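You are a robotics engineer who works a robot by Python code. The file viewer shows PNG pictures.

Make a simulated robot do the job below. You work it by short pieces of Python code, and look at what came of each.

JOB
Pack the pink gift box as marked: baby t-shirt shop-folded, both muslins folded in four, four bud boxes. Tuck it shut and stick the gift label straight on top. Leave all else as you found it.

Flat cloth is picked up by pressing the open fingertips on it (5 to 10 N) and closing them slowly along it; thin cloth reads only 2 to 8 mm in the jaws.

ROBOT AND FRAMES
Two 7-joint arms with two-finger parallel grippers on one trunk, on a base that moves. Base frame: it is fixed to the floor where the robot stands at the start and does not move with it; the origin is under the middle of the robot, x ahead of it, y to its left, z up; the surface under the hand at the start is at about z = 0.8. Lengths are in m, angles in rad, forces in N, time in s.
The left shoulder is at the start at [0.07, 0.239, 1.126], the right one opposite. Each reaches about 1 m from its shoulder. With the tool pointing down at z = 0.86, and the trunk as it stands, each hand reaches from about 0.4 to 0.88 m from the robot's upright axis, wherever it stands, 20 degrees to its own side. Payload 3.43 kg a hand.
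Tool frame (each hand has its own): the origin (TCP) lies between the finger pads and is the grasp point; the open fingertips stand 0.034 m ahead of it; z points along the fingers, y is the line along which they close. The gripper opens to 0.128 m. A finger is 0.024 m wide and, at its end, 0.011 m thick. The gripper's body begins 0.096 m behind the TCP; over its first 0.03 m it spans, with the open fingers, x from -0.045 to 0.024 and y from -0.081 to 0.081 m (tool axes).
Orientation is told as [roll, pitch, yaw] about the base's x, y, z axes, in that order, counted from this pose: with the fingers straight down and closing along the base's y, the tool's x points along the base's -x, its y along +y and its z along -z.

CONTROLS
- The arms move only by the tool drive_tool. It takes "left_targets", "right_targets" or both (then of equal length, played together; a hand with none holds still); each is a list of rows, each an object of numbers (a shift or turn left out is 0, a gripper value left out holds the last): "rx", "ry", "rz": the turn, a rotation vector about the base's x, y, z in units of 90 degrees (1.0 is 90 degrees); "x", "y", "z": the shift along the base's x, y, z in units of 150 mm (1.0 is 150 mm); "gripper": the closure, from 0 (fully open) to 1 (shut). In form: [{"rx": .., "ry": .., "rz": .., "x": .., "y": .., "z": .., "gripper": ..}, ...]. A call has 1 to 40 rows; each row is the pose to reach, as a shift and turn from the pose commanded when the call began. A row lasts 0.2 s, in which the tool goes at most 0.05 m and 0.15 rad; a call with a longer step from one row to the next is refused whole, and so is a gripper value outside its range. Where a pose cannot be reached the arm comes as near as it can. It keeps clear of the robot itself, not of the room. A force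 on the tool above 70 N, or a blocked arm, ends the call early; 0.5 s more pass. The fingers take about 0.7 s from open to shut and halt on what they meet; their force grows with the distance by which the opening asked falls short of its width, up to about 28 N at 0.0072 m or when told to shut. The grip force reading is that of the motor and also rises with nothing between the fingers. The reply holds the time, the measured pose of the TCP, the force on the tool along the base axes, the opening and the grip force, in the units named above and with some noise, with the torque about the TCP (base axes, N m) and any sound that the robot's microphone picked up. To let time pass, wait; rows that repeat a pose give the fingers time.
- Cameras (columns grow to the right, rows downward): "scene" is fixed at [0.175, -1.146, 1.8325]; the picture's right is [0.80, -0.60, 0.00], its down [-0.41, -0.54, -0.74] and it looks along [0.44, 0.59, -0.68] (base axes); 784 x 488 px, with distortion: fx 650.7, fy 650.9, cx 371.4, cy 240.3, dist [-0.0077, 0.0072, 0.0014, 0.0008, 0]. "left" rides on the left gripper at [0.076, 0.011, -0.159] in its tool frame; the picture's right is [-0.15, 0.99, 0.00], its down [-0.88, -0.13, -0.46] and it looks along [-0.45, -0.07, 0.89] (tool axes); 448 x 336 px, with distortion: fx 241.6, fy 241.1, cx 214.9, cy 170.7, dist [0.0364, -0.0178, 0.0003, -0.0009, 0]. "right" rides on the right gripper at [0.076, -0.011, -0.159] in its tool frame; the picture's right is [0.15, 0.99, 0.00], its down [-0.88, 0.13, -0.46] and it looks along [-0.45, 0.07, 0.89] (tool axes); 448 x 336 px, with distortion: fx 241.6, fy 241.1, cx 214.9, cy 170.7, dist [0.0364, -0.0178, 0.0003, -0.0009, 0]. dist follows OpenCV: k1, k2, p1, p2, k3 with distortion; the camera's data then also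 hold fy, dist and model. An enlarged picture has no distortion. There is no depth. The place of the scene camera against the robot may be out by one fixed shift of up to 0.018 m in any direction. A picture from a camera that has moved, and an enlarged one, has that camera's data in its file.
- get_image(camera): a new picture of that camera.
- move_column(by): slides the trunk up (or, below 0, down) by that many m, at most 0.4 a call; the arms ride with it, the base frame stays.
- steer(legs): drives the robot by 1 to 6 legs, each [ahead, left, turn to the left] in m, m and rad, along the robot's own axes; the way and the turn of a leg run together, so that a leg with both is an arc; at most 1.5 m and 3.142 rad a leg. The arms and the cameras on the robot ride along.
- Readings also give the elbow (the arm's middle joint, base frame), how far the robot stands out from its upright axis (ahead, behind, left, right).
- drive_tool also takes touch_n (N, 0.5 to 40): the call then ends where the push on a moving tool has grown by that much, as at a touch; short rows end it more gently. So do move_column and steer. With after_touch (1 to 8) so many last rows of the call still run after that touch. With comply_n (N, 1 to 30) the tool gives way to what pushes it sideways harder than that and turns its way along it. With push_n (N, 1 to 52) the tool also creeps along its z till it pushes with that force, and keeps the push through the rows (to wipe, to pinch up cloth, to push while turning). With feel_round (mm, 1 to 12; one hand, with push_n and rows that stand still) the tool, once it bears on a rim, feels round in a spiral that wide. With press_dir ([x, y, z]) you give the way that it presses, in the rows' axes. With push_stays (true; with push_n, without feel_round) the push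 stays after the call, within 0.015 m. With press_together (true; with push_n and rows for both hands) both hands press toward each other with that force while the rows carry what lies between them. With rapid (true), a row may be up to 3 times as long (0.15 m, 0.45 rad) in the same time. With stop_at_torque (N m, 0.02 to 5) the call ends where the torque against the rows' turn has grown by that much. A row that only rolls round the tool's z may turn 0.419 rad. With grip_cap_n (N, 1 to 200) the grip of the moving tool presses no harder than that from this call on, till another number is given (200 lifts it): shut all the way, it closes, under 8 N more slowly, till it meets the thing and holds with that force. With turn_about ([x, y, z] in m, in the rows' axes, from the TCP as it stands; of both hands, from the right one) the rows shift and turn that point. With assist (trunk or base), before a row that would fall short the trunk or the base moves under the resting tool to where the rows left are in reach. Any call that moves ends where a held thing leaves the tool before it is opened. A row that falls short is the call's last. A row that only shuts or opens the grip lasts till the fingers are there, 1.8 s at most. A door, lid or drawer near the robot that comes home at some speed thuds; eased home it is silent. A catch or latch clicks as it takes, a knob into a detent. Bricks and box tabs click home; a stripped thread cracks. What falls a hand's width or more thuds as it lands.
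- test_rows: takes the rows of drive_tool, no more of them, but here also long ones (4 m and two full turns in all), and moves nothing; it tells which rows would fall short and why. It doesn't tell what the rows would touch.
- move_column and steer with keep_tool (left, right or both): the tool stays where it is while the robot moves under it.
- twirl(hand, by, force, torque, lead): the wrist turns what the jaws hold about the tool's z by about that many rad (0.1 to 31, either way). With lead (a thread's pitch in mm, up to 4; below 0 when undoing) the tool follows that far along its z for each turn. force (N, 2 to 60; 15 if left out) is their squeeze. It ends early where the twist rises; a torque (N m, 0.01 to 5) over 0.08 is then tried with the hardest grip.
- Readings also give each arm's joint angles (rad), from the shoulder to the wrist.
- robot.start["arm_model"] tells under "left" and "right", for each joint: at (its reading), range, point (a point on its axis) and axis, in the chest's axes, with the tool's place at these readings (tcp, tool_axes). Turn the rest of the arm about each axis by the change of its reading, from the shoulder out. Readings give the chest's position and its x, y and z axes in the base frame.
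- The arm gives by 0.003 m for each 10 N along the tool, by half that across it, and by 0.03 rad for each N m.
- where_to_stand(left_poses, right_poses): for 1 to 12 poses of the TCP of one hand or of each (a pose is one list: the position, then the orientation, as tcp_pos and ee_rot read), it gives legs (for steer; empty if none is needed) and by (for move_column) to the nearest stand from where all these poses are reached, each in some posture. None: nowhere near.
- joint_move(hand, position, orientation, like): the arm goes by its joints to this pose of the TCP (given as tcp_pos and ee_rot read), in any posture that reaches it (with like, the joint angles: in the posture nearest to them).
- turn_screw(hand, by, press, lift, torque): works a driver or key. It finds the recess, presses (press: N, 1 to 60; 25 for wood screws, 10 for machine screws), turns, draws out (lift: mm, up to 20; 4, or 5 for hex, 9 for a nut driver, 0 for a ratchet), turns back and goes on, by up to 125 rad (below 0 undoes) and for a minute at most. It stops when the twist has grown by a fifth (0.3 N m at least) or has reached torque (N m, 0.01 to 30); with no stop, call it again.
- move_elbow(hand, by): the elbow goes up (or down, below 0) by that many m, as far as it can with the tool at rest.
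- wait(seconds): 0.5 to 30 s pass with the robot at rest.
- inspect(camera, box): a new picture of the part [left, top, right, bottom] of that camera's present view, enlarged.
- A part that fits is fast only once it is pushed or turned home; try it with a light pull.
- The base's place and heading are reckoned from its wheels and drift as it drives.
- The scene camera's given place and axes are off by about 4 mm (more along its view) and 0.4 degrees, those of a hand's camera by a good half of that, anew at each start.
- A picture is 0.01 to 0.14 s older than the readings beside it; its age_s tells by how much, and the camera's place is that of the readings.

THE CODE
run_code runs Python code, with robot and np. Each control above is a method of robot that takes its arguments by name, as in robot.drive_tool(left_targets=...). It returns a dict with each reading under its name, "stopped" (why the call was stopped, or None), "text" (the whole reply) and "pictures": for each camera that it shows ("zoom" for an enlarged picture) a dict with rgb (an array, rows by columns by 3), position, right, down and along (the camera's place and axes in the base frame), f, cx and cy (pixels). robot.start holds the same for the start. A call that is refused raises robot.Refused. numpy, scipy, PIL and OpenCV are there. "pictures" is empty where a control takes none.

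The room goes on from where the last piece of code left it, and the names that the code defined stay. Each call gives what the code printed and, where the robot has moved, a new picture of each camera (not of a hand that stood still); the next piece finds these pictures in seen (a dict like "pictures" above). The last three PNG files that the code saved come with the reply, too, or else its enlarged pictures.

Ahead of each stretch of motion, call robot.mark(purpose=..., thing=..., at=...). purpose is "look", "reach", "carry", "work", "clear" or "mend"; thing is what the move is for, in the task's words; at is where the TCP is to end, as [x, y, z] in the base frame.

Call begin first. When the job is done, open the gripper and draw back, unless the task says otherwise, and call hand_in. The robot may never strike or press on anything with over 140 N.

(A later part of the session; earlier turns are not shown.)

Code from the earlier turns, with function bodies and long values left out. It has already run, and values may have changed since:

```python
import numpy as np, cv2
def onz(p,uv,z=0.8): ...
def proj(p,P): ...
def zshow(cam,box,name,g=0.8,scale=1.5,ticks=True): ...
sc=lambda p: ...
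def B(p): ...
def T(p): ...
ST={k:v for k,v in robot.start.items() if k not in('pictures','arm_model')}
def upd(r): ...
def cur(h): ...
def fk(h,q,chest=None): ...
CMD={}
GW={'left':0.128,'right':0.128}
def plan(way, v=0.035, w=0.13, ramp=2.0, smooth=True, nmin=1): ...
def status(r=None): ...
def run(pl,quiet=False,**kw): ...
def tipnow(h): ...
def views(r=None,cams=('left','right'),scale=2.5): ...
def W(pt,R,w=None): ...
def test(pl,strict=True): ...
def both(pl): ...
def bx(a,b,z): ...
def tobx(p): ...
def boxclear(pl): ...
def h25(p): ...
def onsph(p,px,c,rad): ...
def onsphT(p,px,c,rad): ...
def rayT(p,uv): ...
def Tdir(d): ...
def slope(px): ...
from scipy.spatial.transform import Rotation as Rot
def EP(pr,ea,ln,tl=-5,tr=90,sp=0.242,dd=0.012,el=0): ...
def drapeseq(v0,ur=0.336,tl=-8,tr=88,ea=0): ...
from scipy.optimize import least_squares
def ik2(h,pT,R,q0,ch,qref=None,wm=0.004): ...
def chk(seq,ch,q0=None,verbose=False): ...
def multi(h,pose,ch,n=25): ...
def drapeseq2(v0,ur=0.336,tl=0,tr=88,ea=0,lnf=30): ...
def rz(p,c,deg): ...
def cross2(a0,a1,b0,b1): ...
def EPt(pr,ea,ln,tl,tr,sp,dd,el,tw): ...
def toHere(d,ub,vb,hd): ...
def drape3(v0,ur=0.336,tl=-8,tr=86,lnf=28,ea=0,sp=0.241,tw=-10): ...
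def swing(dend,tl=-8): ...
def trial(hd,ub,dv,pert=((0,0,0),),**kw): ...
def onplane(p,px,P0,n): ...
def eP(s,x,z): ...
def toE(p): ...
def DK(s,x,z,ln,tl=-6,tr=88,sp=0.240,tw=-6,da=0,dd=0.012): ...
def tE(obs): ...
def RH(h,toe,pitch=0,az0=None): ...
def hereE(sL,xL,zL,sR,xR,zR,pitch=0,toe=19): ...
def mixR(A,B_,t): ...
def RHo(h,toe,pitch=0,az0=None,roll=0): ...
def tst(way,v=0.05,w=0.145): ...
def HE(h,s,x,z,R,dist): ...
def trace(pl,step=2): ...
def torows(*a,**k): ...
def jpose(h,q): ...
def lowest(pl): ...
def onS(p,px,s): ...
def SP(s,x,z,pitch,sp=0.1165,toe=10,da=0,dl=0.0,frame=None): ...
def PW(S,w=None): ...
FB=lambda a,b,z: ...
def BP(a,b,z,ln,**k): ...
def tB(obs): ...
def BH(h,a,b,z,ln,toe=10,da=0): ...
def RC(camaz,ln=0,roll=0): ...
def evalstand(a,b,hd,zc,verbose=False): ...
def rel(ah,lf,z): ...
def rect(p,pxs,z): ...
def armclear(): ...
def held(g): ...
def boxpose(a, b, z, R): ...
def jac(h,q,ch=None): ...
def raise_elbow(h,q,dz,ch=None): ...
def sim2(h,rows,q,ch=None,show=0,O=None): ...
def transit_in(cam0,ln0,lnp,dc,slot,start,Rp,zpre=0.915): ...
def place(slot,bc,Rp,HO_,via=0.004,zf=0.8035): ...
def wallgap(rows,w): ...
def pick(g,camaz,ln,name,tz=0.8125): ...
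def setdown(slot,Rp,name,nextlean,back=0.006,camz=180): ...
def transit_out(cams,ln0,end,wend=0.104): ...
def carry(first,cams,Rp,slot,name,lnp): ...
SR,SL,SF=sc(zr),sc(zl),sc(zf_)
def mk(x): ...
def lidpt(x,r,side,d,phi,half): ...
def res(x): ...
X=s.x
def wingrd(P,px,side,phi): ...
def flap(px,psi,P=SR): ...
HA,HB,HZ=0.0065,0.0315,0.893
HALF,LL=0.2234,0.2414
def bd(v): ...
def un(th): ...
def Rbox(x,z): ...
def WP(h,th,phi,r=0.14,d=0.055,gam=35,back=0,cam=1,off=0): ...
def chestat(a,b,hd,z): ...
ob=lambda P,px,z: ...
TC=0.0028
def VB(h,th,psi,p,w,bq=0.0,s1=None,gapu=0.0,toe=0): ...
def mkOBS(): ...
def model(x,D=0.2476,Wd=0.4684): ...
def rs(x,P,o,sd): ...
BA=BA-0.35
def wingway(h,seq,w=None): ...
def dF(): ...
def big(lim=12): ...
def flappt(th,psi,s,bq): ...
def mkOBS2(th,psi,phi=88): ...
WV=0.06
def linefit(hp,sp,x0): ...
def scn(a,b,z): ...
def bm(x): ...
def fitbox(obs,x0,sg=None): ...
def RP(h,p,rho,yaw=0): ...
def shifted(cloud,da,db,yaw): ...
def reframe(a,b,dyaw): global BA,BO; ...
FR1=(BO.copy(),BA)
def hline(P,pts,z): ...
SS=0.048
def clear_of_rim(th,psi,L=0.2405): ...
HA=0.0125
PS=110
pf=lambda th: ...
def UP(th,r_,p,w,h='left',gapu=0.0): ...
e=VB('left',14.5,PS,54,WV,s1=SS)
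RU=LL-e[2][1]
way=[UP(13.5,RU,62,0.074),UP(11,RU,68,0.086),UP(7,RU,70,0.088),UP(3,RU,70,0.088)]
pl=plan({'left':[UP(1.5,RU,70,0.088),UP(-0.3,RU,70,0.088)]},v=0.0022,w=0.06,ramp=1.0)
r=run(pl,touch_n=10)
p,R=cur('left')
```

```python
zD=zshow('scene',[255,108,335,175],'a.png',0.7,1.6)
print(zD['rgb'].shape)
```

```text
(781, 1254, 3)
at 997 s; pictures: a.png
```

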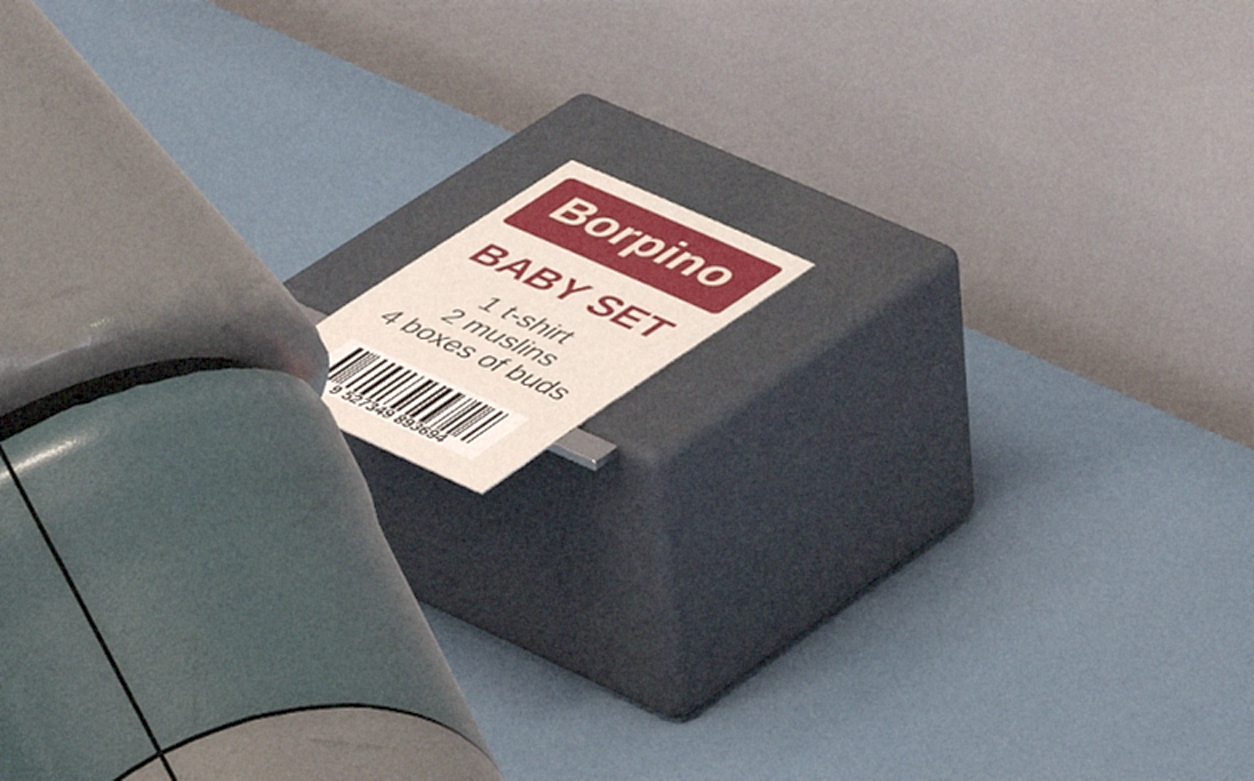

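```python
def s2cur(Pb):
    q=T(Pb); c,s=np.cos(X[2]),np.sin(X[2]); d=q[:2]-X[:2]; a_,b_=c*d[0]+s*d[1]+0.0079+0.0015,-s*d[0]+c*d[1]+HB+0.001
    c,s=np.cos(np.radians(FR1[1])),np.sin(np.radians(FR1[1])); return tobx(np.array([FR1[0][0]+c*a_-s*b_,FR1[0][1]+s*a_+c*b_,q[2]]))
SD=sc(zD); so=lambda P,px,z: np.round(s2cur(onz(P,px,z)),4)
bot=[so(SD,p,0.80) for p in [(683,724),(975,512),(425,603)]]; print('bottom',bot)
for z in (0.872,0.877,0.882):
    print(z,'top',[so(SD,p,z) for p in [(660,462),(957,248),(584,92)]])
    c=[so(SD,(572,160),z),so(SD,(815,263),z),so(SD,(482,493),z),so(SL,(280,190),z)]; print('   label',c,[round(np.linalg.norm(c[i]-c[(i+1)%4]),4) for i in range(4)],'bar',so(SD,(595,460),z),so(SD,(616,446),z))
    d=c[1]-c[2]; print('   yaw',np.degrees(np.arctan2(d[1],d[0])))
print(tobx(T([*ST['robot x, y, heading'][:2],0])),np.degrees(ST['robot x, y, heading'][2])-16-BA)
```

```text
bottom [array([0.1891, 0.5775, 0.8   ]), array([0.2955, 0.5825, 0.8   ]), array([0.1855, 0.6586, 0.8   ])]
0.872 top [array([0.1903, 0.5781, 0.872 ]), array([0.2979, 0.5855, 0.872 ]), array([0.2922, 0.7019, 0.872 ])]
   label [array([0.2685, 0.6827, 0.872 ]), array([0.2723, 0.607 , 0.872 ]), array([0.1562, 0.6007, 0.872 ]), array([0.1526, 0.6767, 0.872 ])] [np.float64(0.0758), np.float64(0.1163), np.float64(0.0761), np.float64(0.1161)] bar [0.1816 0.5901 0.872 ] [0.1886 0.5903 0.872 ]
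   yaw 3.1060270956164175
0.877 top [array([0.1852, 0.5727, 0.877 ]), array([0.2923, 0.58  , 0.877 ]), array([0.2866, 0.6958, 0.877 ])]
   label [array([0.2631, 0.6768, 0.877 ]), array([0.2668, 0.6015, 0.877 ]), array([0.1514, 0.5952, 0.877 ]), array([0.1478, 0.6708, 0.877 ])] [np.float64(0.0754), np.float64(0.1156), np.float64(0.0757), np.float64(0.1155)] bar [0.1766 0.5846 0.877 ] [0.1836 0.5848 0.877 ]
   yaw 3.1248305883887357
0.882 top [array([0.1802, 0.5673, 0.882 ]), array([0.2867, 0.5746, 0.882 ]), array([0.281 , 0.6898, 0.882 ])]
   label [array([0.2576, 0.6708, 0.882 ]), array([0.2613, 0.5959, 0.882 ]), array([0.1465, 0.5896, 0.882 ]), array([0.1429, 0.6649, 0.882 ])] [np.float64(0.075), np.float64(0.115), np.float64(0.0754), np.float64(0.1149)] bar [0.1716 0.5791 0.882 ] [0.1785 0.5794 0.882 ]
   yaw 3.141129835636091
[-0.7563  0.003   0.    ] 2.7172415963281153
at 997 s; pictures: none, as the robot has not moved
```

```python
LY=3.1
def LP(a,b,z,p,yaw): return bx(a,b,z),RP('left',p,90,yaw)
cp=np.array(ST['chest position']); cR=np.array(ST['chest axes']).T
for dz in (0,-0.1,-0.15,-0.2,-0.25):
    ch=(cp+[0,0,dz],cR); q=np.array(ST['left_joint angles']); print(dz)
    for nm,(p,R) in [('mid',LP(-0.08,0.35,0.99,45,0)),('pre',LP(0.07,0.63,0.92,20,LY)),('pick',LP(0.174,0.64,0.873,8.5,LY)),('out',LP(0.06,0.62,0.92,10,LY)),('mid',LP(-0.08,0.33,0.96,12,0)),('place',LP(-0.15,0.0315,0.908,12,0)),('off',LP(-0.20,0.0315,0.915,12,0))]:
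        for _ in range(3): q,e,m=ik2('left',p,R,q,ch)
        pts=fk('left',q,ch)[2]; print('  ',nm,np.round(q,2),'e%.3f m%.2f'%(e,m),np.round(tobx(T(pts[3])),2),'%.2f'%np.linalg.norm(pts[5]-pts[1]))
```

```text
0
   mid [ 0.94  1.01 -1.2   2.04  0.52 -1.12 -0.48] e0.000 m0.47 [-0.5  0.6  1.2] 0.46
   pre [ 0.76  0.89 -0.99  0.96  0.31 -0.   -0.66] e0.000 m0.93 [-0.49  0.57  1.14] 0.71
   pick [ 0.91  0.47 -0.52  0.17 -0.19  0.43 -0.72] e0.056 m0.14 [-0.38  0.44  1.12] 0.77
   out [ 0.52  0.74 -0.49  0.95 -0.1   0.12 -0.61] e0.000 m0.92 [-0.52  0.53  1.07] 0.71
   mid [ 0.12  0.67 -0.5   1.97 -0.4  -0.68 -0.5 ] e0.000 m0.54 [-0.64  0.5   1.  ] 0.48
   place [ 0.19  0.21 -1.01  1.87 -0.93 -1.09 -0.36] e0.000 m0.61 [-0.6   0.31  0.92] 0.51
   off [ 0.08  0.21 -1.    1.97 -1.   -1.1  -0.41] e0.000 m0.54 [-0.65  0.31  0.92] 0.48
-0.1
   mid [ 1.24  1.06 -1.32  2.12  0.73 -1.21 -0.47] e0.000 m0.40 [-0.48  0.61  1.17] 0.44
   pre [ 0.87  1.03 -1.04  1.2   0.62 -0.18 -0.87] e0.000 m1.17 [-0.51  0.61  1.09] 0.67
   pick [ 1.04  0.53 -1.    0.18  0.14  0.44 -0.61] e0.013 m0.15 [-0.36  0.45  1.06] 0.77
   out [ 0.58  0.93 -0.63  1.23  0.08 -0.09 -0.58] e0.000 m1.20 [-0.54  0.58  1.02] 0.66
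   mid [ 0.26  0.78 -0.53  2.17 -0.19 -0.91 -0.57] e0.000 m0.34 [-0.6   0.54  0.94] 0.42
   place [ 0.23  0.16 -0.94  2.1  -0.78 -1.23 -0.66] e0.000 m0.42 [-0.58  0.29  0.83] 0.45
   off [ 0.11  0.14 -0.95  2.2  -0.86 -1.24 -0.72] e0.000 m0.31 [-0.63  0.28  0.81] 0.41
-0.15
   mid [ 1.4   1.07 -1.37  2.13  0.85 -1.25 -0.48] e0.000 m0.38 [-0.48  0.62  1.15] 0.44
   pre [ 0.92  1.07 -1.02  1.28  0.75 -0.27 -0.98] e0.000 m1.23 [-0.52  0.62  1.06] 0.65
   pick [ 1.04  0.64 -1.01  0.42  0.08  0.3  -0.52] e0.000 m0.38 [-0.38  0.49  1.02] 0.76
   out [ 0.67  1.02 -0.75  1.33  0.07 -0.17 -0.46] e0.000 m1.19 [-0.54  0.61  1.01] 0.65
   mid [ 0.4   0.87 -0.61  2.25 -0.11 -1.02 -0.52] e0.000 m0.27 [-0.57  0.57  0.93] 0.40
   place [ 0.27  0.11 -0.9   2.19 -0.72 -1.32 -0.79] e0.000 m0.33 [-0.56  0.27  0.78] 0.42
   off [ 0.15  0.08 -0.92  2.3  -0.8  -1.34 -0.87] e0.000 m0.21 [-0.61  0.26  0.77] 0.38
-0.2
   mid [ 1.55  1.07 -1.41  2.12  0.96 -1.28 -0.5 ] e0.000 m0.39 [-0.48  0.62  1.14] 0.44
   pre [ 0.98  1.11 -1.    1.34  0.84 -0.36 -1.07] e0.000 m1.18 [-0.52  0.62  1.03] 0.64
   pick [ 1.09  0.76 -1.15  0.66  0.23  0.15 -0.53] e0.000 m0.62 [-0.41  0.53  1.  ] 0.75
   out [ 0.78  1.1  -0.85  1.4   0.21 -0.23 -0.51] e0.000 m1.11 [-0.54  0.62  1.  ] 0.63
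   mid [ 0.61  0.97 -0.76  2.31 -0.02 -1.12 -0.43] e0.000 m0.21 [-0.54  0.59  0.94] 0.38
   place [ 0.33  0.06 -0.88  2.26 -0.67 -1.43 -0.9 ] e0.000 m0.25 [-0.54  0.25  0.74] 0.39
   off [ 0.22  0.01 -0.9   2.38 -0.76 -1.45 -1.  ] e0.000 m0.13 [-0.58  0.23  0.72] 0.36
-0.25
   mid [ 1.69  1.06 -1.44  2.1   1.07 -1.32 -0.53] e0.000 m0.42 [-0.47  0.61  1.12] 0.45
   pre [ 1.05  1.13 -0.99  1.38  0.93 -0.45 -1.13] e0.000 m1.14 [-0.52  0.63  1.  ] 0.64
   pick [ 1.19  0.84 -1.3   0.79  0.42  0.07 -0.59] e0.000 m0.75 [-0.42  0.56  0.98] 0.73
   out [ 0.89  1.15 -0.91  1.45  0.39 -0.28 -0.63] e0.000 m1.06 [-0.54  0.63  0.98] 0.62
   mid [ 0.83  1.04 -0.9   2.34  0.09 -1.19 -0.37] e0.000 m0.17 [-0.52  0.61  0.94] 0.37
   place [ 0.41 -0.01 -0.84  2.32 -0.63 -1.55 -1.01] e0.000 m0.19 [-0.5   0.23  0.7 ] 0.37
   off [ 0.3  -0.07 -0.88  2.44 -0.73 -1.58 -1.12] e0.000 m0.07 [-0.54  0.2   0.69] 0.34
at 997 s; pictures: none, as the robot has not moved
```

```python
OBS=mkOBS2(0,90)
tl=tipnow('left'); RL0=cur('left')[1]; tr=tipnow('right'); RR0=cur('right')[1]
RRp=RP('right',78,155)
wayL=[W(tl+bd([-0.004,0.003,0.03]),RL0,0.085),W(bx(-0.19,0.13,0.965),RP('left',60,90),0.07),W(bx(-0.10,0.34,0.99),RP('left',42,90),0.05),W(*LP(-0.04,0.50,0.985,32,2),0.04)]
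wayR=[W(tr+bd([0.008,0,0.03]),RR0,0.12),W(bx(0.035,-0.05,0.955),mixR(RR0,RRp,0.25),0.09),W(bx(-0.03,-0.18,0.99),mixR(RR0,RRp,0.65),0.06),W(bx(-0.09,-0.27,1.0),RRp,0.04)]
robot.mark(purpose='clear',thing='gift box',at=[float(x) for x in B(wayL[-1][0])])
pl=plan({'left':wayL,'right':wayR},v=0.04,w=0.12); test(pl); boxclear(pl); both(pl)
r=run(pl)
Pv=views(cams=('left',)); zA=zshow('scene',[240,200,560,450],'a.png',0.65,1.8); PL1=Pv['left']
```

```text
16 rows; every row is in reach
left min clearance 0.013 at row 0 0.206
right min clearance 0.003 at row 0 0.112
left err 0.0 {'upper': 0.373, 'fore': 0.209, 'hand': 0.073} q [ 1.7   1.1  -2.37  1.79 -0.1  -0.57  0.41] el [ 0.2097 -0.0836  1.342 ]
right err 0.0 {'upper': 0.298, 'fore': 0.186, 'hand': 0.055} q [ 1.74  0.83 -2.02  1.8   1.42 -1.12 -1.65] el [ 0.1672 -1.2326  1.3758]
hand-hand 0.129 arm-hand 0.109
stopped: None
  > left joints allow a turn about the tool's z of: [3.491, -6.283]
  > right joints allow a turn about the tool's z of: [4.712, -1.222]
left T [ 0.6079 -0.2784  1.0013] z-ax [ 0.84 -0.11 -0.53] y-ax [ 0.53 -0.07  0.85] F [-1.   1.5 -2.7] w 0.0398 gf 0.0 q [ 1.53  1.16 -2.12  1.8   0.01 -0.58  0.19] el [ 0.189 -0.071  1.314]
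right T [ 0.4587 -1.0308  1.0342] z-ax [ 0.19 -0.04 -0.98] y-ax [-0.56 -0.82 -0.07] F [0.6 0.2 1. ] w 0.0538 gf 0.5 q [ 1.74  0.82 -2.01  1.8   1.42 -1.14 -1.64] el [ 0.167 -1.232  1.377]
t 1001.7 chest [-0.1428 -0.6567  1.3386] base [0.0372, -0.6721, 0.165]
at 1002 s; pictures: scene, right, left, left.png, a.png
```

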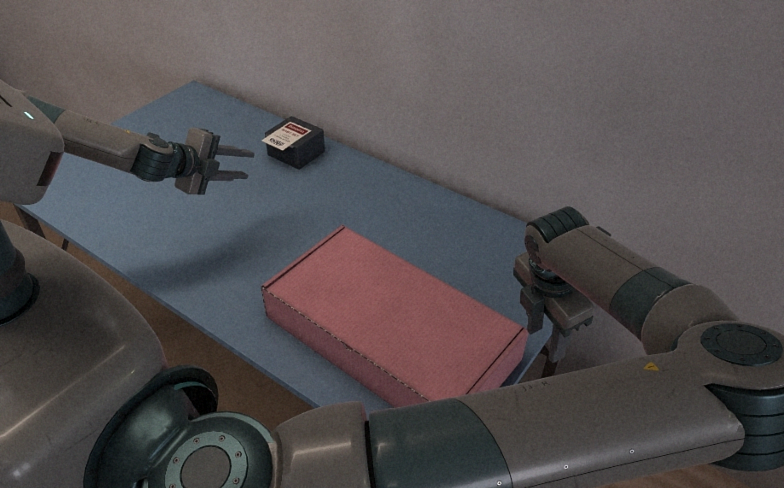

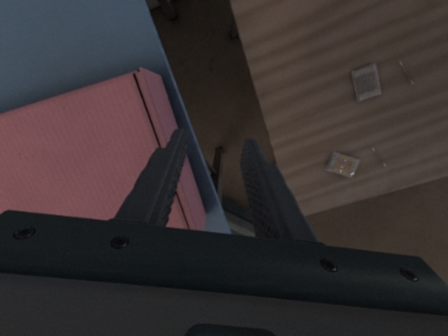

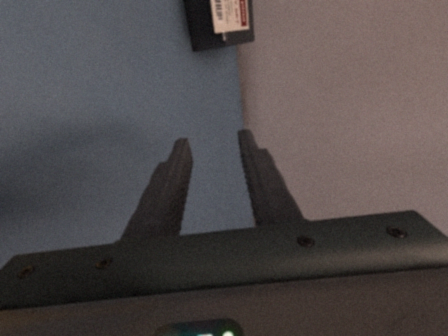

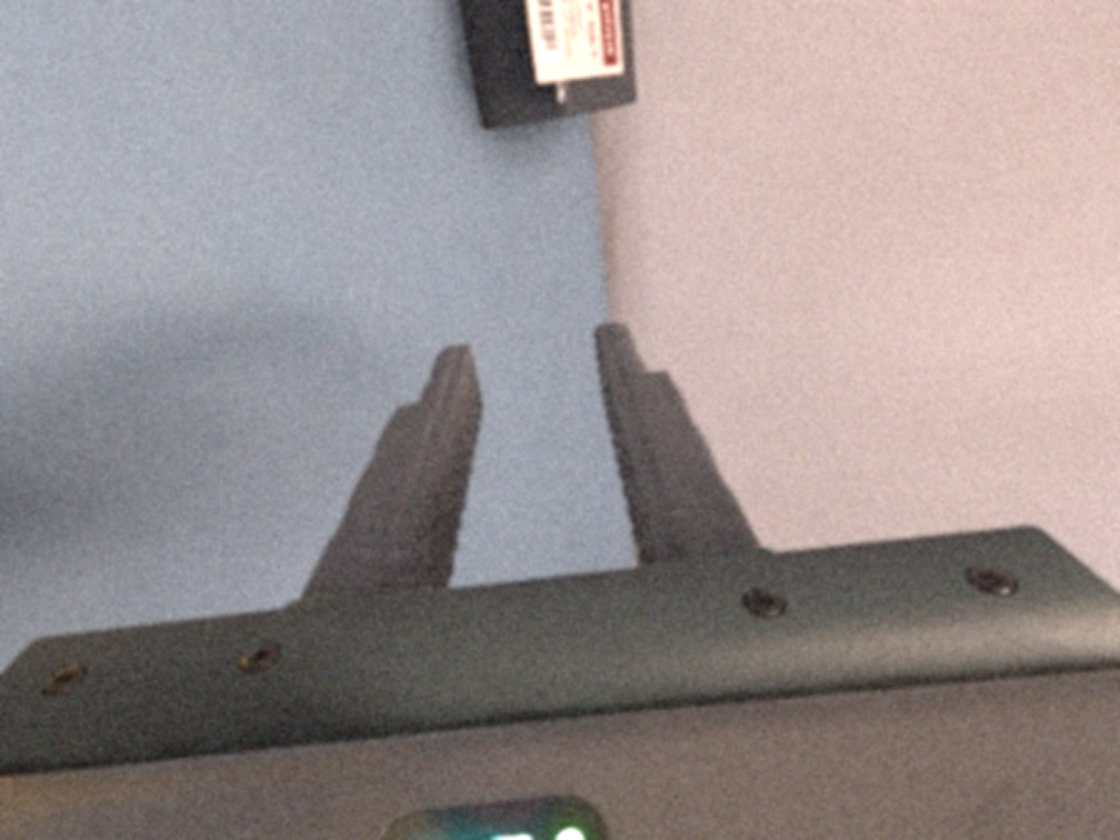

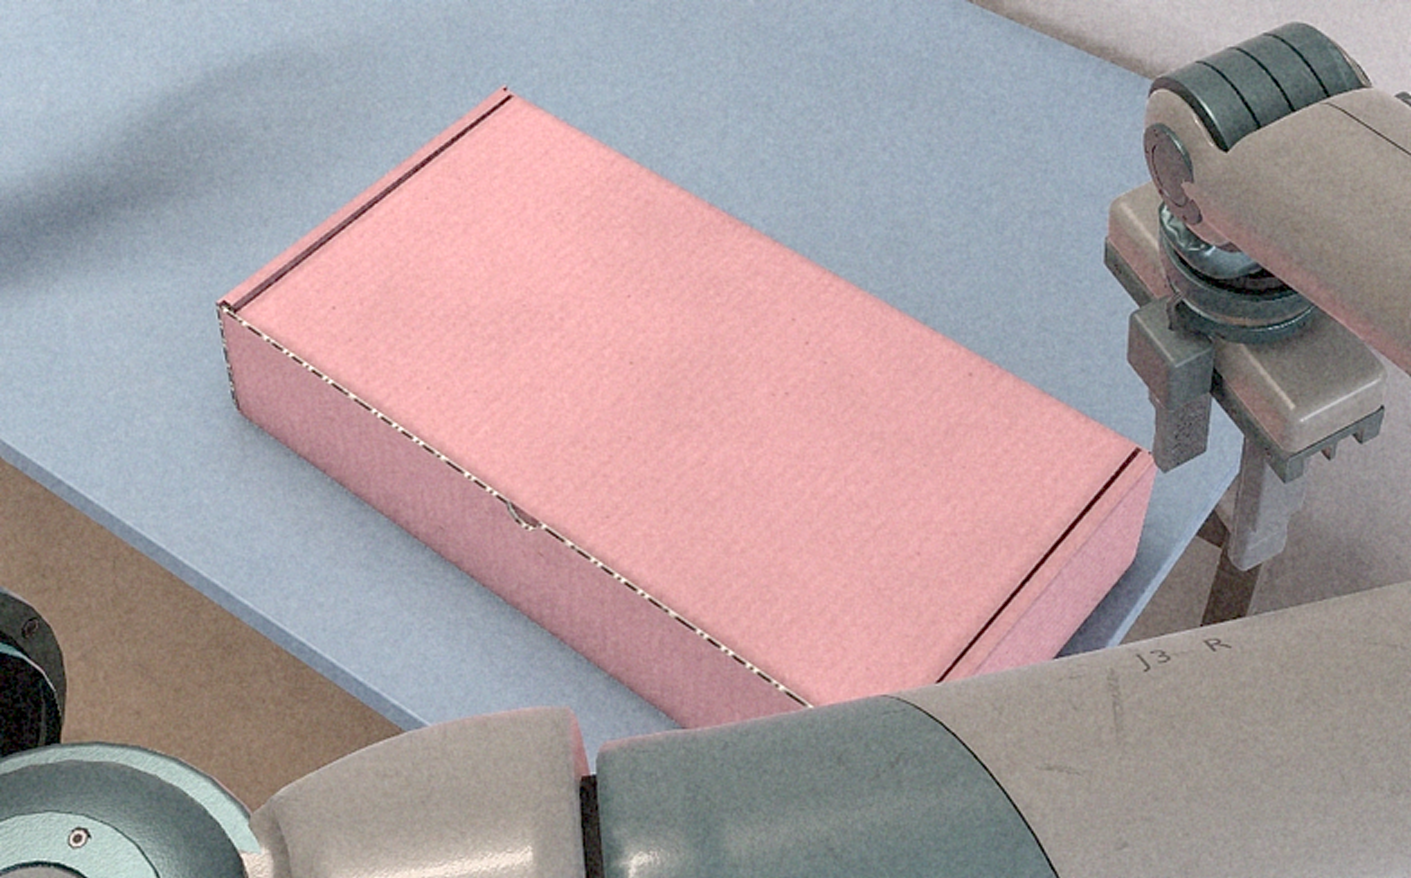

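```python
print([ob(PL1,h25(p),0.873) for p in [(536,84),(624,75)]],ob(PL1,h25((485,127)),0.80))
robot.mark(purpose='reach',thing='gift label',at=[float(x) for x in B(W(*LP(0.174,0.64,0.873,8.5,LY))[0])])
r=upd(robot.move_column(by=-0.21,keep_tool='both')); CMD.clear(); status(r)
way=[W(*LP(0.04,0.59,0.93,20,LY),0.04),W(*LP(0.115,0.636,0.887,11,LY),0.036)]
pl=plan({'left':way+[W(*LP(0.174,0.64,0.873,8.5,LY),0.03)]},v=0.035,w=0.1); test(pl,strict=False)
print(sim2('left',pl['left'],np.array(ST['left_joint angles']),show=2)[1])
```

```text
[array([0.1538, 0.6002, 0.873 ]), array([0.2773, 0.6052, 0.873 ])] [0.1944 0.5836 0.8   ]
stopped: None
left T [ 0.6081 -0.2783  1.002 ] z-ax [ 0.84 -0.1  -0.53] y-ax [ 0.53 -0.07  0.85] F [-0.9  1.5 -2.6] w 0.0398 gf 0.1 q [ 2.17  1.23 -2.32  1.96  0.73 -0.66 -0.36] el [ 0.144 -0.052  1.205]
right T [ 0.4587 -1.0308  1.0351] z-ax [ 0.19 -0.04 -0.98] y-ax [-0.56 -0.82 -0.08] F [ 0.5 -0.   0.3] w 0.0393 gf 0.0 q [ 2.05  0.83 -1.89  1.74  1.72 -1.44 -1.78] el [ 0.14  -1.227  1.264]
t 1005.8 chest [-0.1439 -0.6565  1.1283] base [0.0372, -0.6721, 0.165]
11 rows; every row is in reach
0 [ 2.15  1.22 -2.32  1.92  0.71 -0.64 -0.35] el [-0.56  0.65  1.2 ] up 0.434 fore 0.276
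2 [ 1.99  1.22 -2.25  1.78  0.48 -0.48 -0.21] el [-0.55  0.65  1.18] up 0.428 fore 0.278
4 [ 1.7   1.19 -2.04  1.57  0.14 -0.34  0.04] el [-0.53  0.64  1.14] up 0.412 fore 0.286
6 [ 1.32  1.11 -1.64  1.29 -0.27 -0.2   0.3 ] el [-0.5   0.62  1.07] up 0.380 fore 0.302
8 [ 1.03  0.89 -1.09  0.92 -0.64  0.02  0.34] el [-0.45  0.57  0.99] up 0.311 fore 0.293
10 [ 1.01  0.72 -0.83  0.67 -0.72  0.17  0.18] el [-0.41  0.53  0.97] up 0.253 fore 0.257
{'err': 0.0, 'margin': 0.25, 'up': 0.253, 'fore': 0.257}
at 1006 s; pictures: scene, right
```

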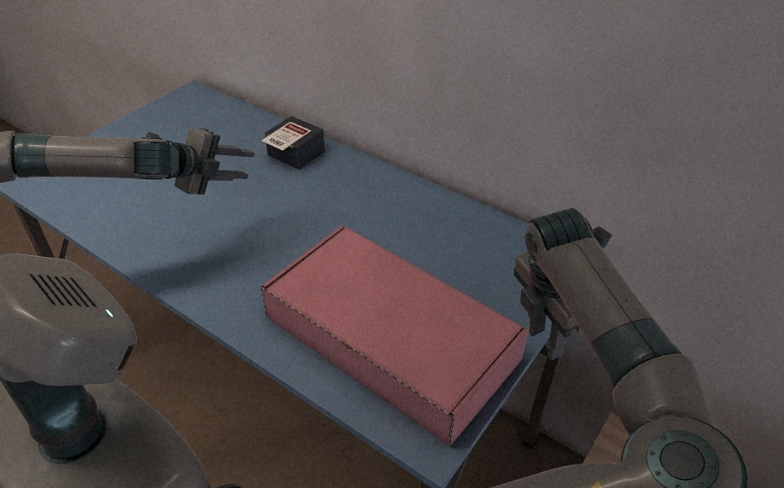

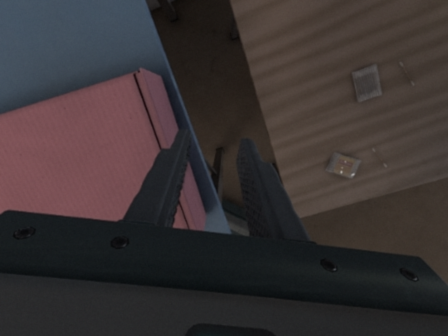

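```python
pl=plan({'left':way},v=0.035,w=0.1); test(pl)
r=run(pl); ZD=zshow('left',[140,10,300,190],'a.png',0.7,2.5); zD=zshow('scene',[200,108,335,200],'b.png',0.7,1.6); print(ZD['rgb'].shape)
```

```text
9 rows; every row is in reach
stopped: None
  > left joints allow a turn about the tool's z of: [4.538, -6.283]
left T [ 0.7784 -0.1679  0.8921] z-ax [ 0.97 -0.11 -0.2 ] y-ax [ 0.2  -0.02  0.98] F [-0.9  2.7 -4. ] w 0.0368 gf 0.1 q [ 1.09  1.01 -1.28  1.12 -0.35 -0.09  0.2 ] el [ 0.217 -0.109  1.019]
right T [ 0.4585 -1.0306  1.0347] z-ax [ 0.19 -0.04 -0.98] y-ax [-0.56 -0.82 -0.08] F [ 0.4 -0.1  0. ] w 0.0393 gf 0.1 q [ 2.05  0.83 -1.89  1.75  1.72 -1.44 -1.78] el [ 0.14  -1.228  1.263]
t 1008.2 chest [-0.1435 -0.6565  1.127 ] base [0.0372, -0.6721, 0.165]
(832, 1120, 3)
at 1008 s; pictures: scene, left, a.png, b.png
```

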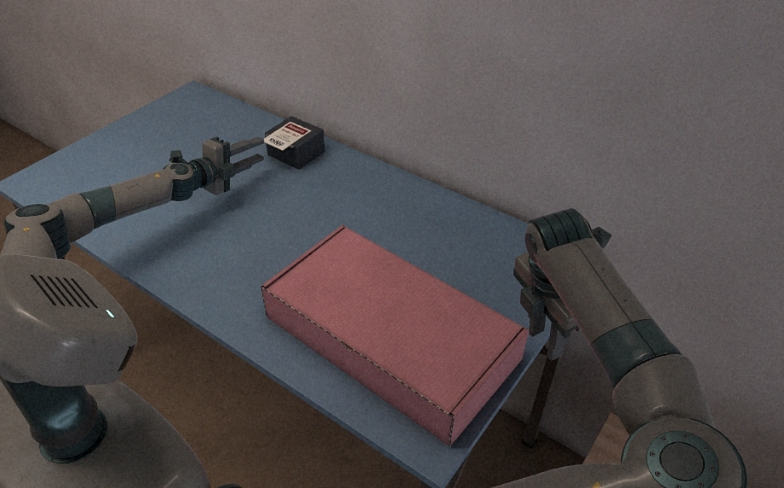

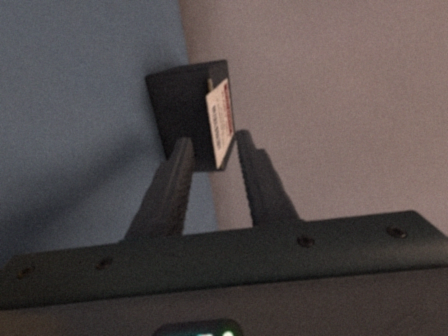

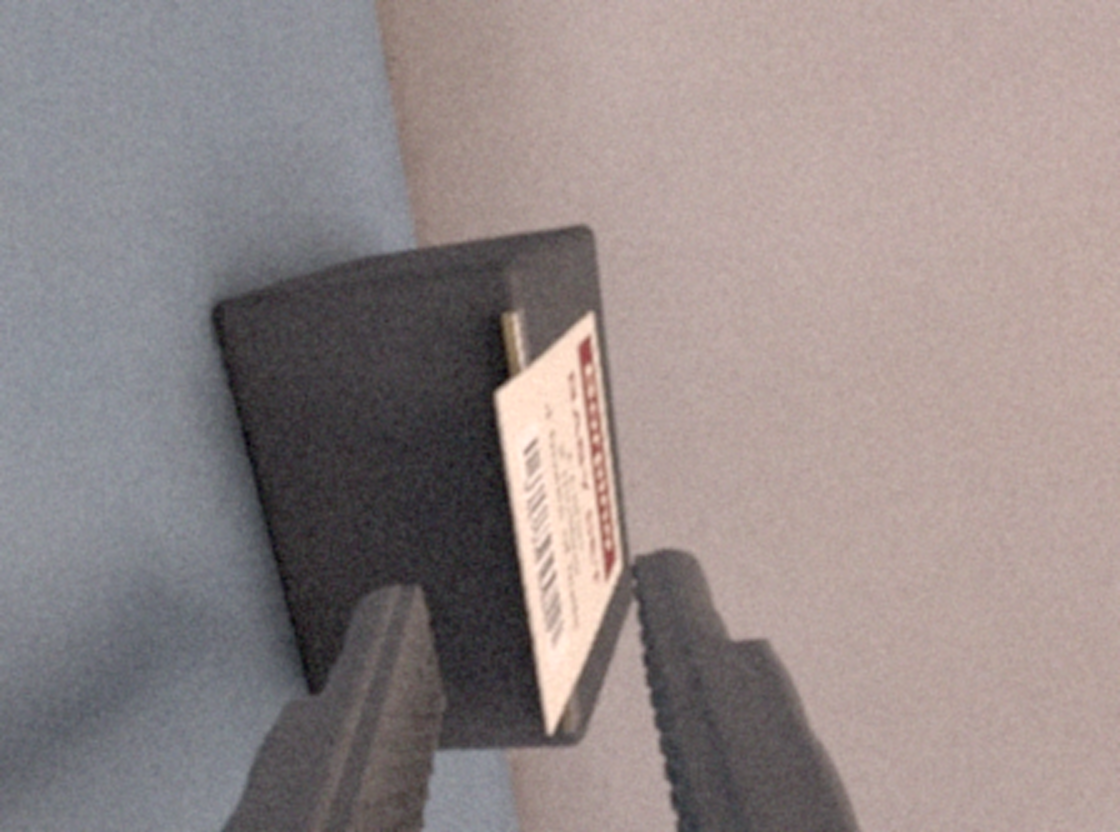

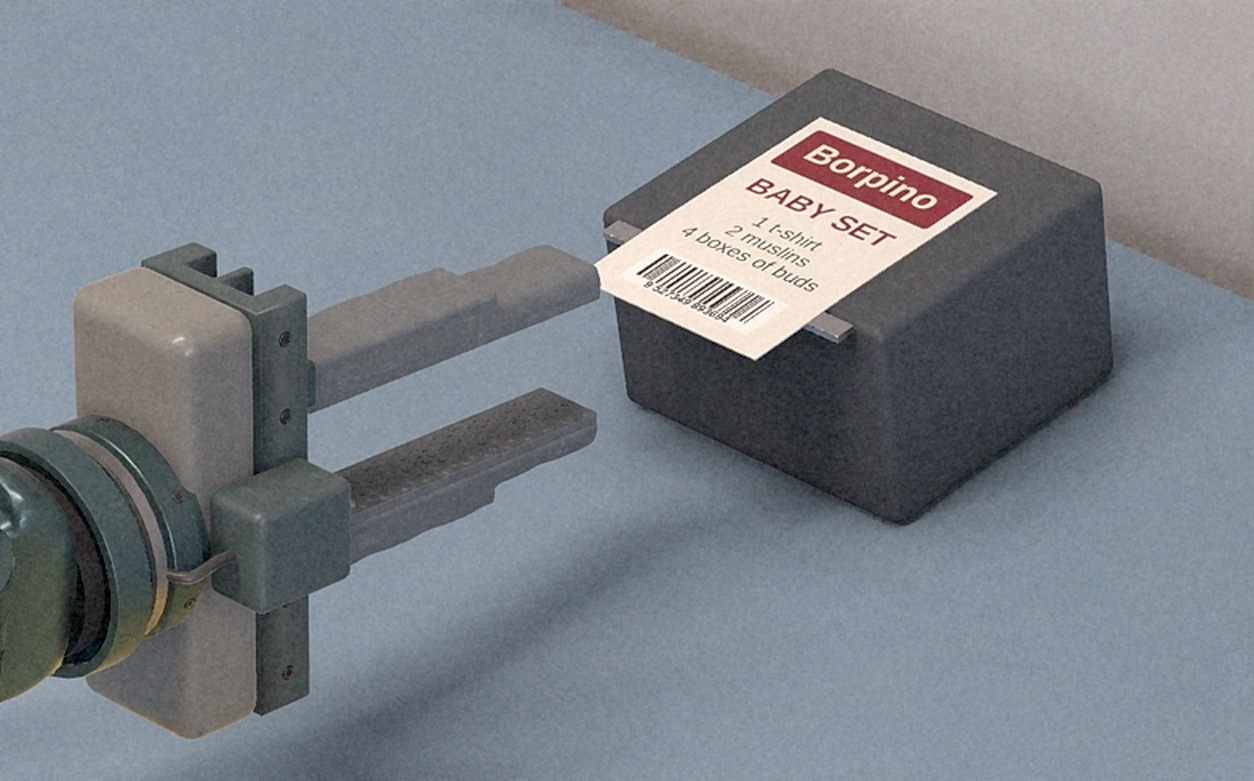

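```python
print('FR',tB([(ZD,(551,735)),(PL1,h25((536,84)))]),'BR',tB([(ZD,(622,567)),(PL1,h25((624,75)))]))
# rectangle fit
def lab(x,Wl=0.076,Ll=0.116):
    Rm=Rot.from_euler('zyx',x[3:6],degrees=True).as_matrix(); return [x[:3]+Rm@np.array(v) for v in [(0,Wl/2,0),(0,-Wl/2,0),(Ll,-Wl/2,0),(Ll,Wl/2,0)]]
def f(x):
    c=[B(bx(*p)) for p in lab(x)]
    return np.r_[np.concatenate([(proj(ZD,c[i])-np.array(px))/3 for i,px in enumerate([(495,391),(551,735),(622,567),(593,311)])]),(proj(PL1,c[1])-h25((536,84)))*1.5,(proj(PL1,c[2])-h25((624,75)))*1.5]
s=least_squares(f,[0.154,0.639,0.873,3,0,0]); print(np.round(s.x,4),np.round(s.fun,1)); LX=s.x
print('base',ob(ZD,(214,312),0.80),ob(ZD,(310,690),0.80))
p,R=cur('left'); w=ST['left_grip_width']
print('tips',[np.round(proj(ZD,p+R@np.array([0.012,s_*w/2,0.034])),0) for s_ in(1,-1)],'seen',(636,558),(418,587), tobx(tipnow('left')))
SD=sc(zD)
print('scene tip lower inner corners',[so(SD,px,tobx(T(p+R@np.array([0,-w/2*np.sign(R[2,1]),0.034])))[2]) for px in [(543,389),(597,413)]],np.round(tobx(T(p+R@np.array([0,-w/2*np.sign(R[2,1]),0.034]))),4))
print('scene label',[so(SD,px,0.873) for px in [(755,359),(997,192),(822,118),(839,338)]])
```

```text
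FR (array([0.1502, 0.6001, 0.8756]), [array([-1.,  1.]), array([ 0., -0.])]) BR (array([0.2697, 0.6044, 0.8762]), [array([ 1., -1.]), array([-0.,  0.])])
[ 0.149   0.6384  0.8754  2.3728 -0.65   -0.2683] [ 0.   0.5 -0.3 -0.3  0.5 -0.2  0.1  0.7  0.4 -0.6 -0.9 -0.5]
base [0.1853 0.6973 0.8   ] [0.189 0.599 0.8  ]
tips [array([629., 562.]), array([426., 591.])] seen (636, 558) (418, 587) [0.1141 0.6362 0.8853]
scene tip lower inner corners [array([0.1085, 0.6456, 0.8673]), array([0.11  , 0.6233, 0.8673])] [0.1104 0.636  0.8673]
scene label [array([0.1556, 0.5999, 0.873 ]), array([0.2713, 0.6062, 0.873 ]), array([0.2675, 0.6809, 0.873 ]), array([0.1801, 0.5878, 0.873 ])]
at 1008 s; pictures: none, as the robot has not moved
```

```python
LY=2.8; PK=LP(0.171,0.639,0.8742,8.5,LY)
pl=plan({'left':[W(*LP(0.145,0.6378,0.877,9,LY),0.028),W(*PK,0.022)]},v=0.018,w=0.06); test(pl)
r=run(pl,quiet=True); print(r['stopped'],tobx(tipnow('left')),ST['left_force'])
F0={h:(np.array(ST[h+'_force']),np.array(ST[h+'_ft_torque'])) for h in('left','right')}
r=upd(robot.drive_tool(left_targets=[{'gripper':1.0}],grip_cap_n=20)); GW['left']=0.0
status(r); print(dF())
ZD=zshow('left',[140,30,300,200],'a.png',0.7,2.5); zD=zshow('scene',[225,108,335,185],'b.png',0.7,1.6)
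```

```text
6 rows; every row is in reach
None [0.1708 0.6384 0.8736] [-1.9, 3.0, -4.5]
stopped: None
  > left joints allow a turn about the tool's z of: [3.491, -4.189]
left T [ 0.8347 -0.1742  0.8827] z-ax [ 0.98 -0.11 -0.14] y-ax [ 0.14 -0.02  0.99] F [0.7 3.6 0. ] w 0.0007 gf 7.1 q [ 1.02  0.78 -0.93  0.74 -0.5   0.13  0.06] el [ 0.267 -0.182  0.975]
right T [ 0.4583 -1.0313  1.0345] z-ax [ 0.19 -0.04 -0.98] y-ax [-0.56 -0.82 -0.08] F [-0.2  0.1 -0.1] w 0.0393 gf 0.0 q [ 2.05  0.83 -1.89  1.75  1.72 -1.44 -1.78] el [ 0.14  -1.227  1.263]
t 1015.5 chest [-0.1439 -0.657   1.127 ] base [0.0372, -0.6721, 0.165]
{'left': (array([1.7, 0.5, 4.5]), array([ 0.07, -0.3 , -0.01])), 'right': (array([-0.6,  0.1, -0.4]), array([-0.01, -0.12,  0.01]))}
at 1016 s; pictures: scene, left, a.png, b.png
```

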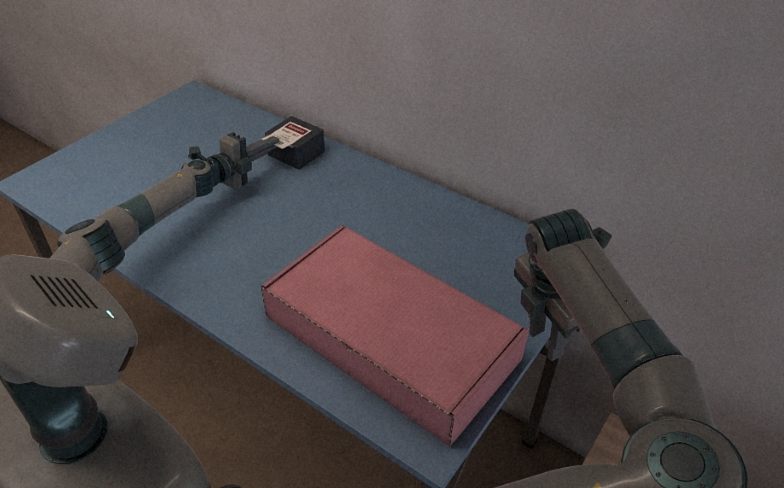

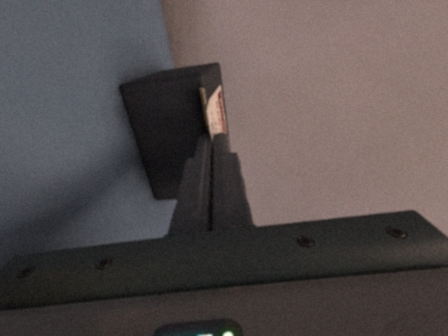

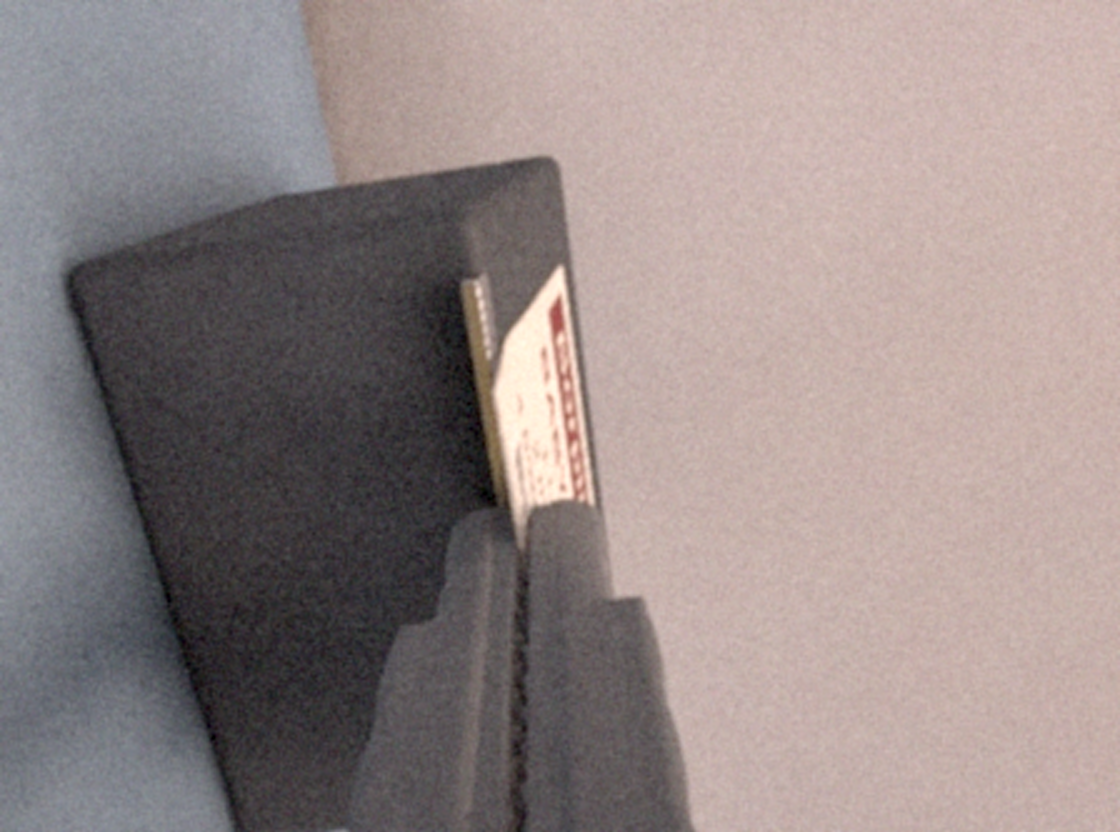

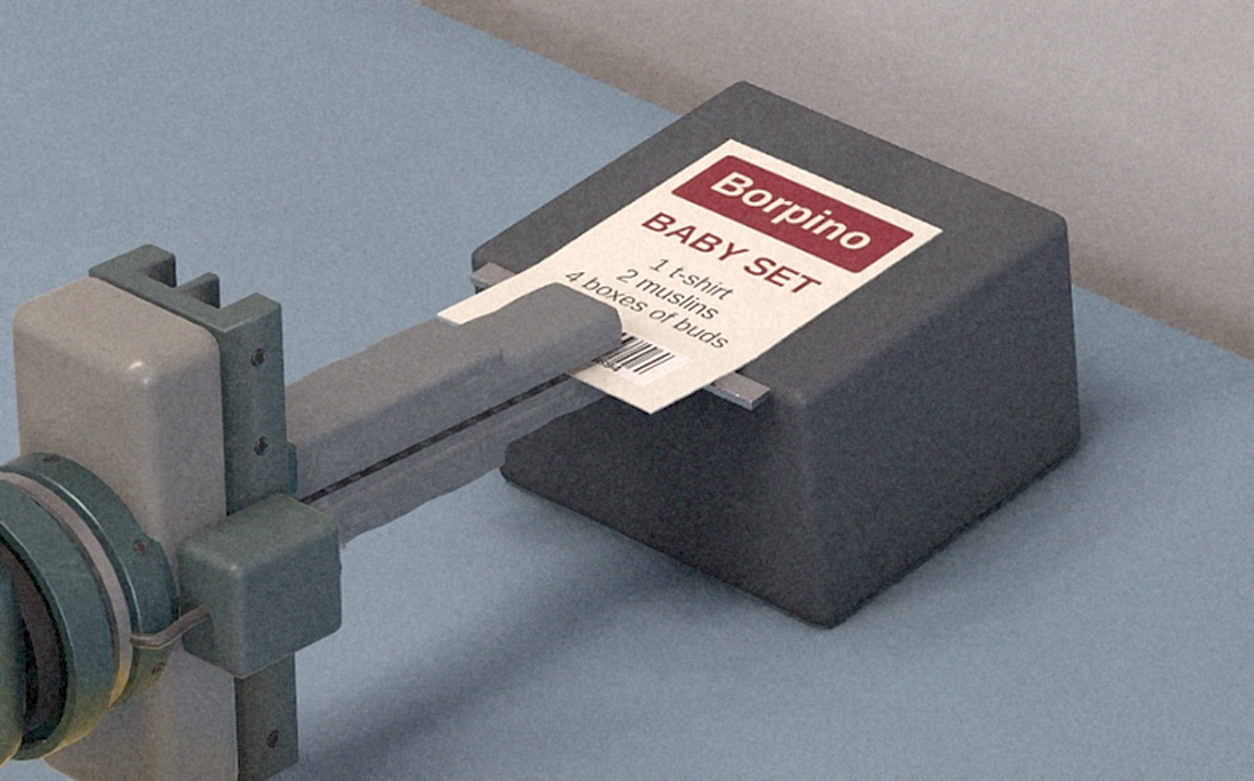

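```python
robot.mark(purpose='work',thing='gift label',at=[float(x) for x in B(W(*LP(0.165,0.6385,0.895,13,LY))[0])])
pl=plan({'left':[W(*LP(0.1705,0.639,0.882,11,LY)),W(*LP(0.165,0.6385,0.895,13,LY))]},v=0.005,w=0.04,ramp=1.0); test(pl)
r=run(pl,touch_n=14); print(dF())
ZD=zshow('left',[140,30,300,200],'a.png',0.7,2.0); zD=zshow('scene',[225,103,335,180],'b.png',0.7,1.6)
```

```text
6 rows; every row is in reach
stopped: None
  > left joints allow a turn about the tool's z of: [4.014, -4.189]
left T [ 0.8286 -0.173   0.9027] z-ax [ 0.97 -0.11 -0.23] y-ax [ 0.23 -0.03  0.97] F [-1.   2.8 -4.3] w 0.0005 gf 6.6 q [ 1.24  0.88 -1.41  0.86 -0.43  0.03  0.33] el [ 0.266 -0.152  1.034]
right T [ 0.4586 -1.0308  1.0345] z-ax [ 0.19 -0.04 -0.98] y-ax [-0.56 -0.82 -0.08] F [ 0.2  0.7 -0.4] w 0.0393 gf 0.0 q [ 2.05  0.83 -1.89  1.75  1.72 -1.44 -1.78] el [ 0.139 -1.228  1.263]
t 1017.3 chest [-0.1432 -0.6567  1.127 ] base [0.0372, -0.6721, 0.165]
{'left': (array([ 0.1, -0.6,  0.2]), array([-0.01,  0.04,  0.12])), 'right': (array([-0.3,  0.7, -0.7]), array([-0.14, -0.09, -0.04]))}
at 1017 s; pictures: scene, left, a.png, b.png
```

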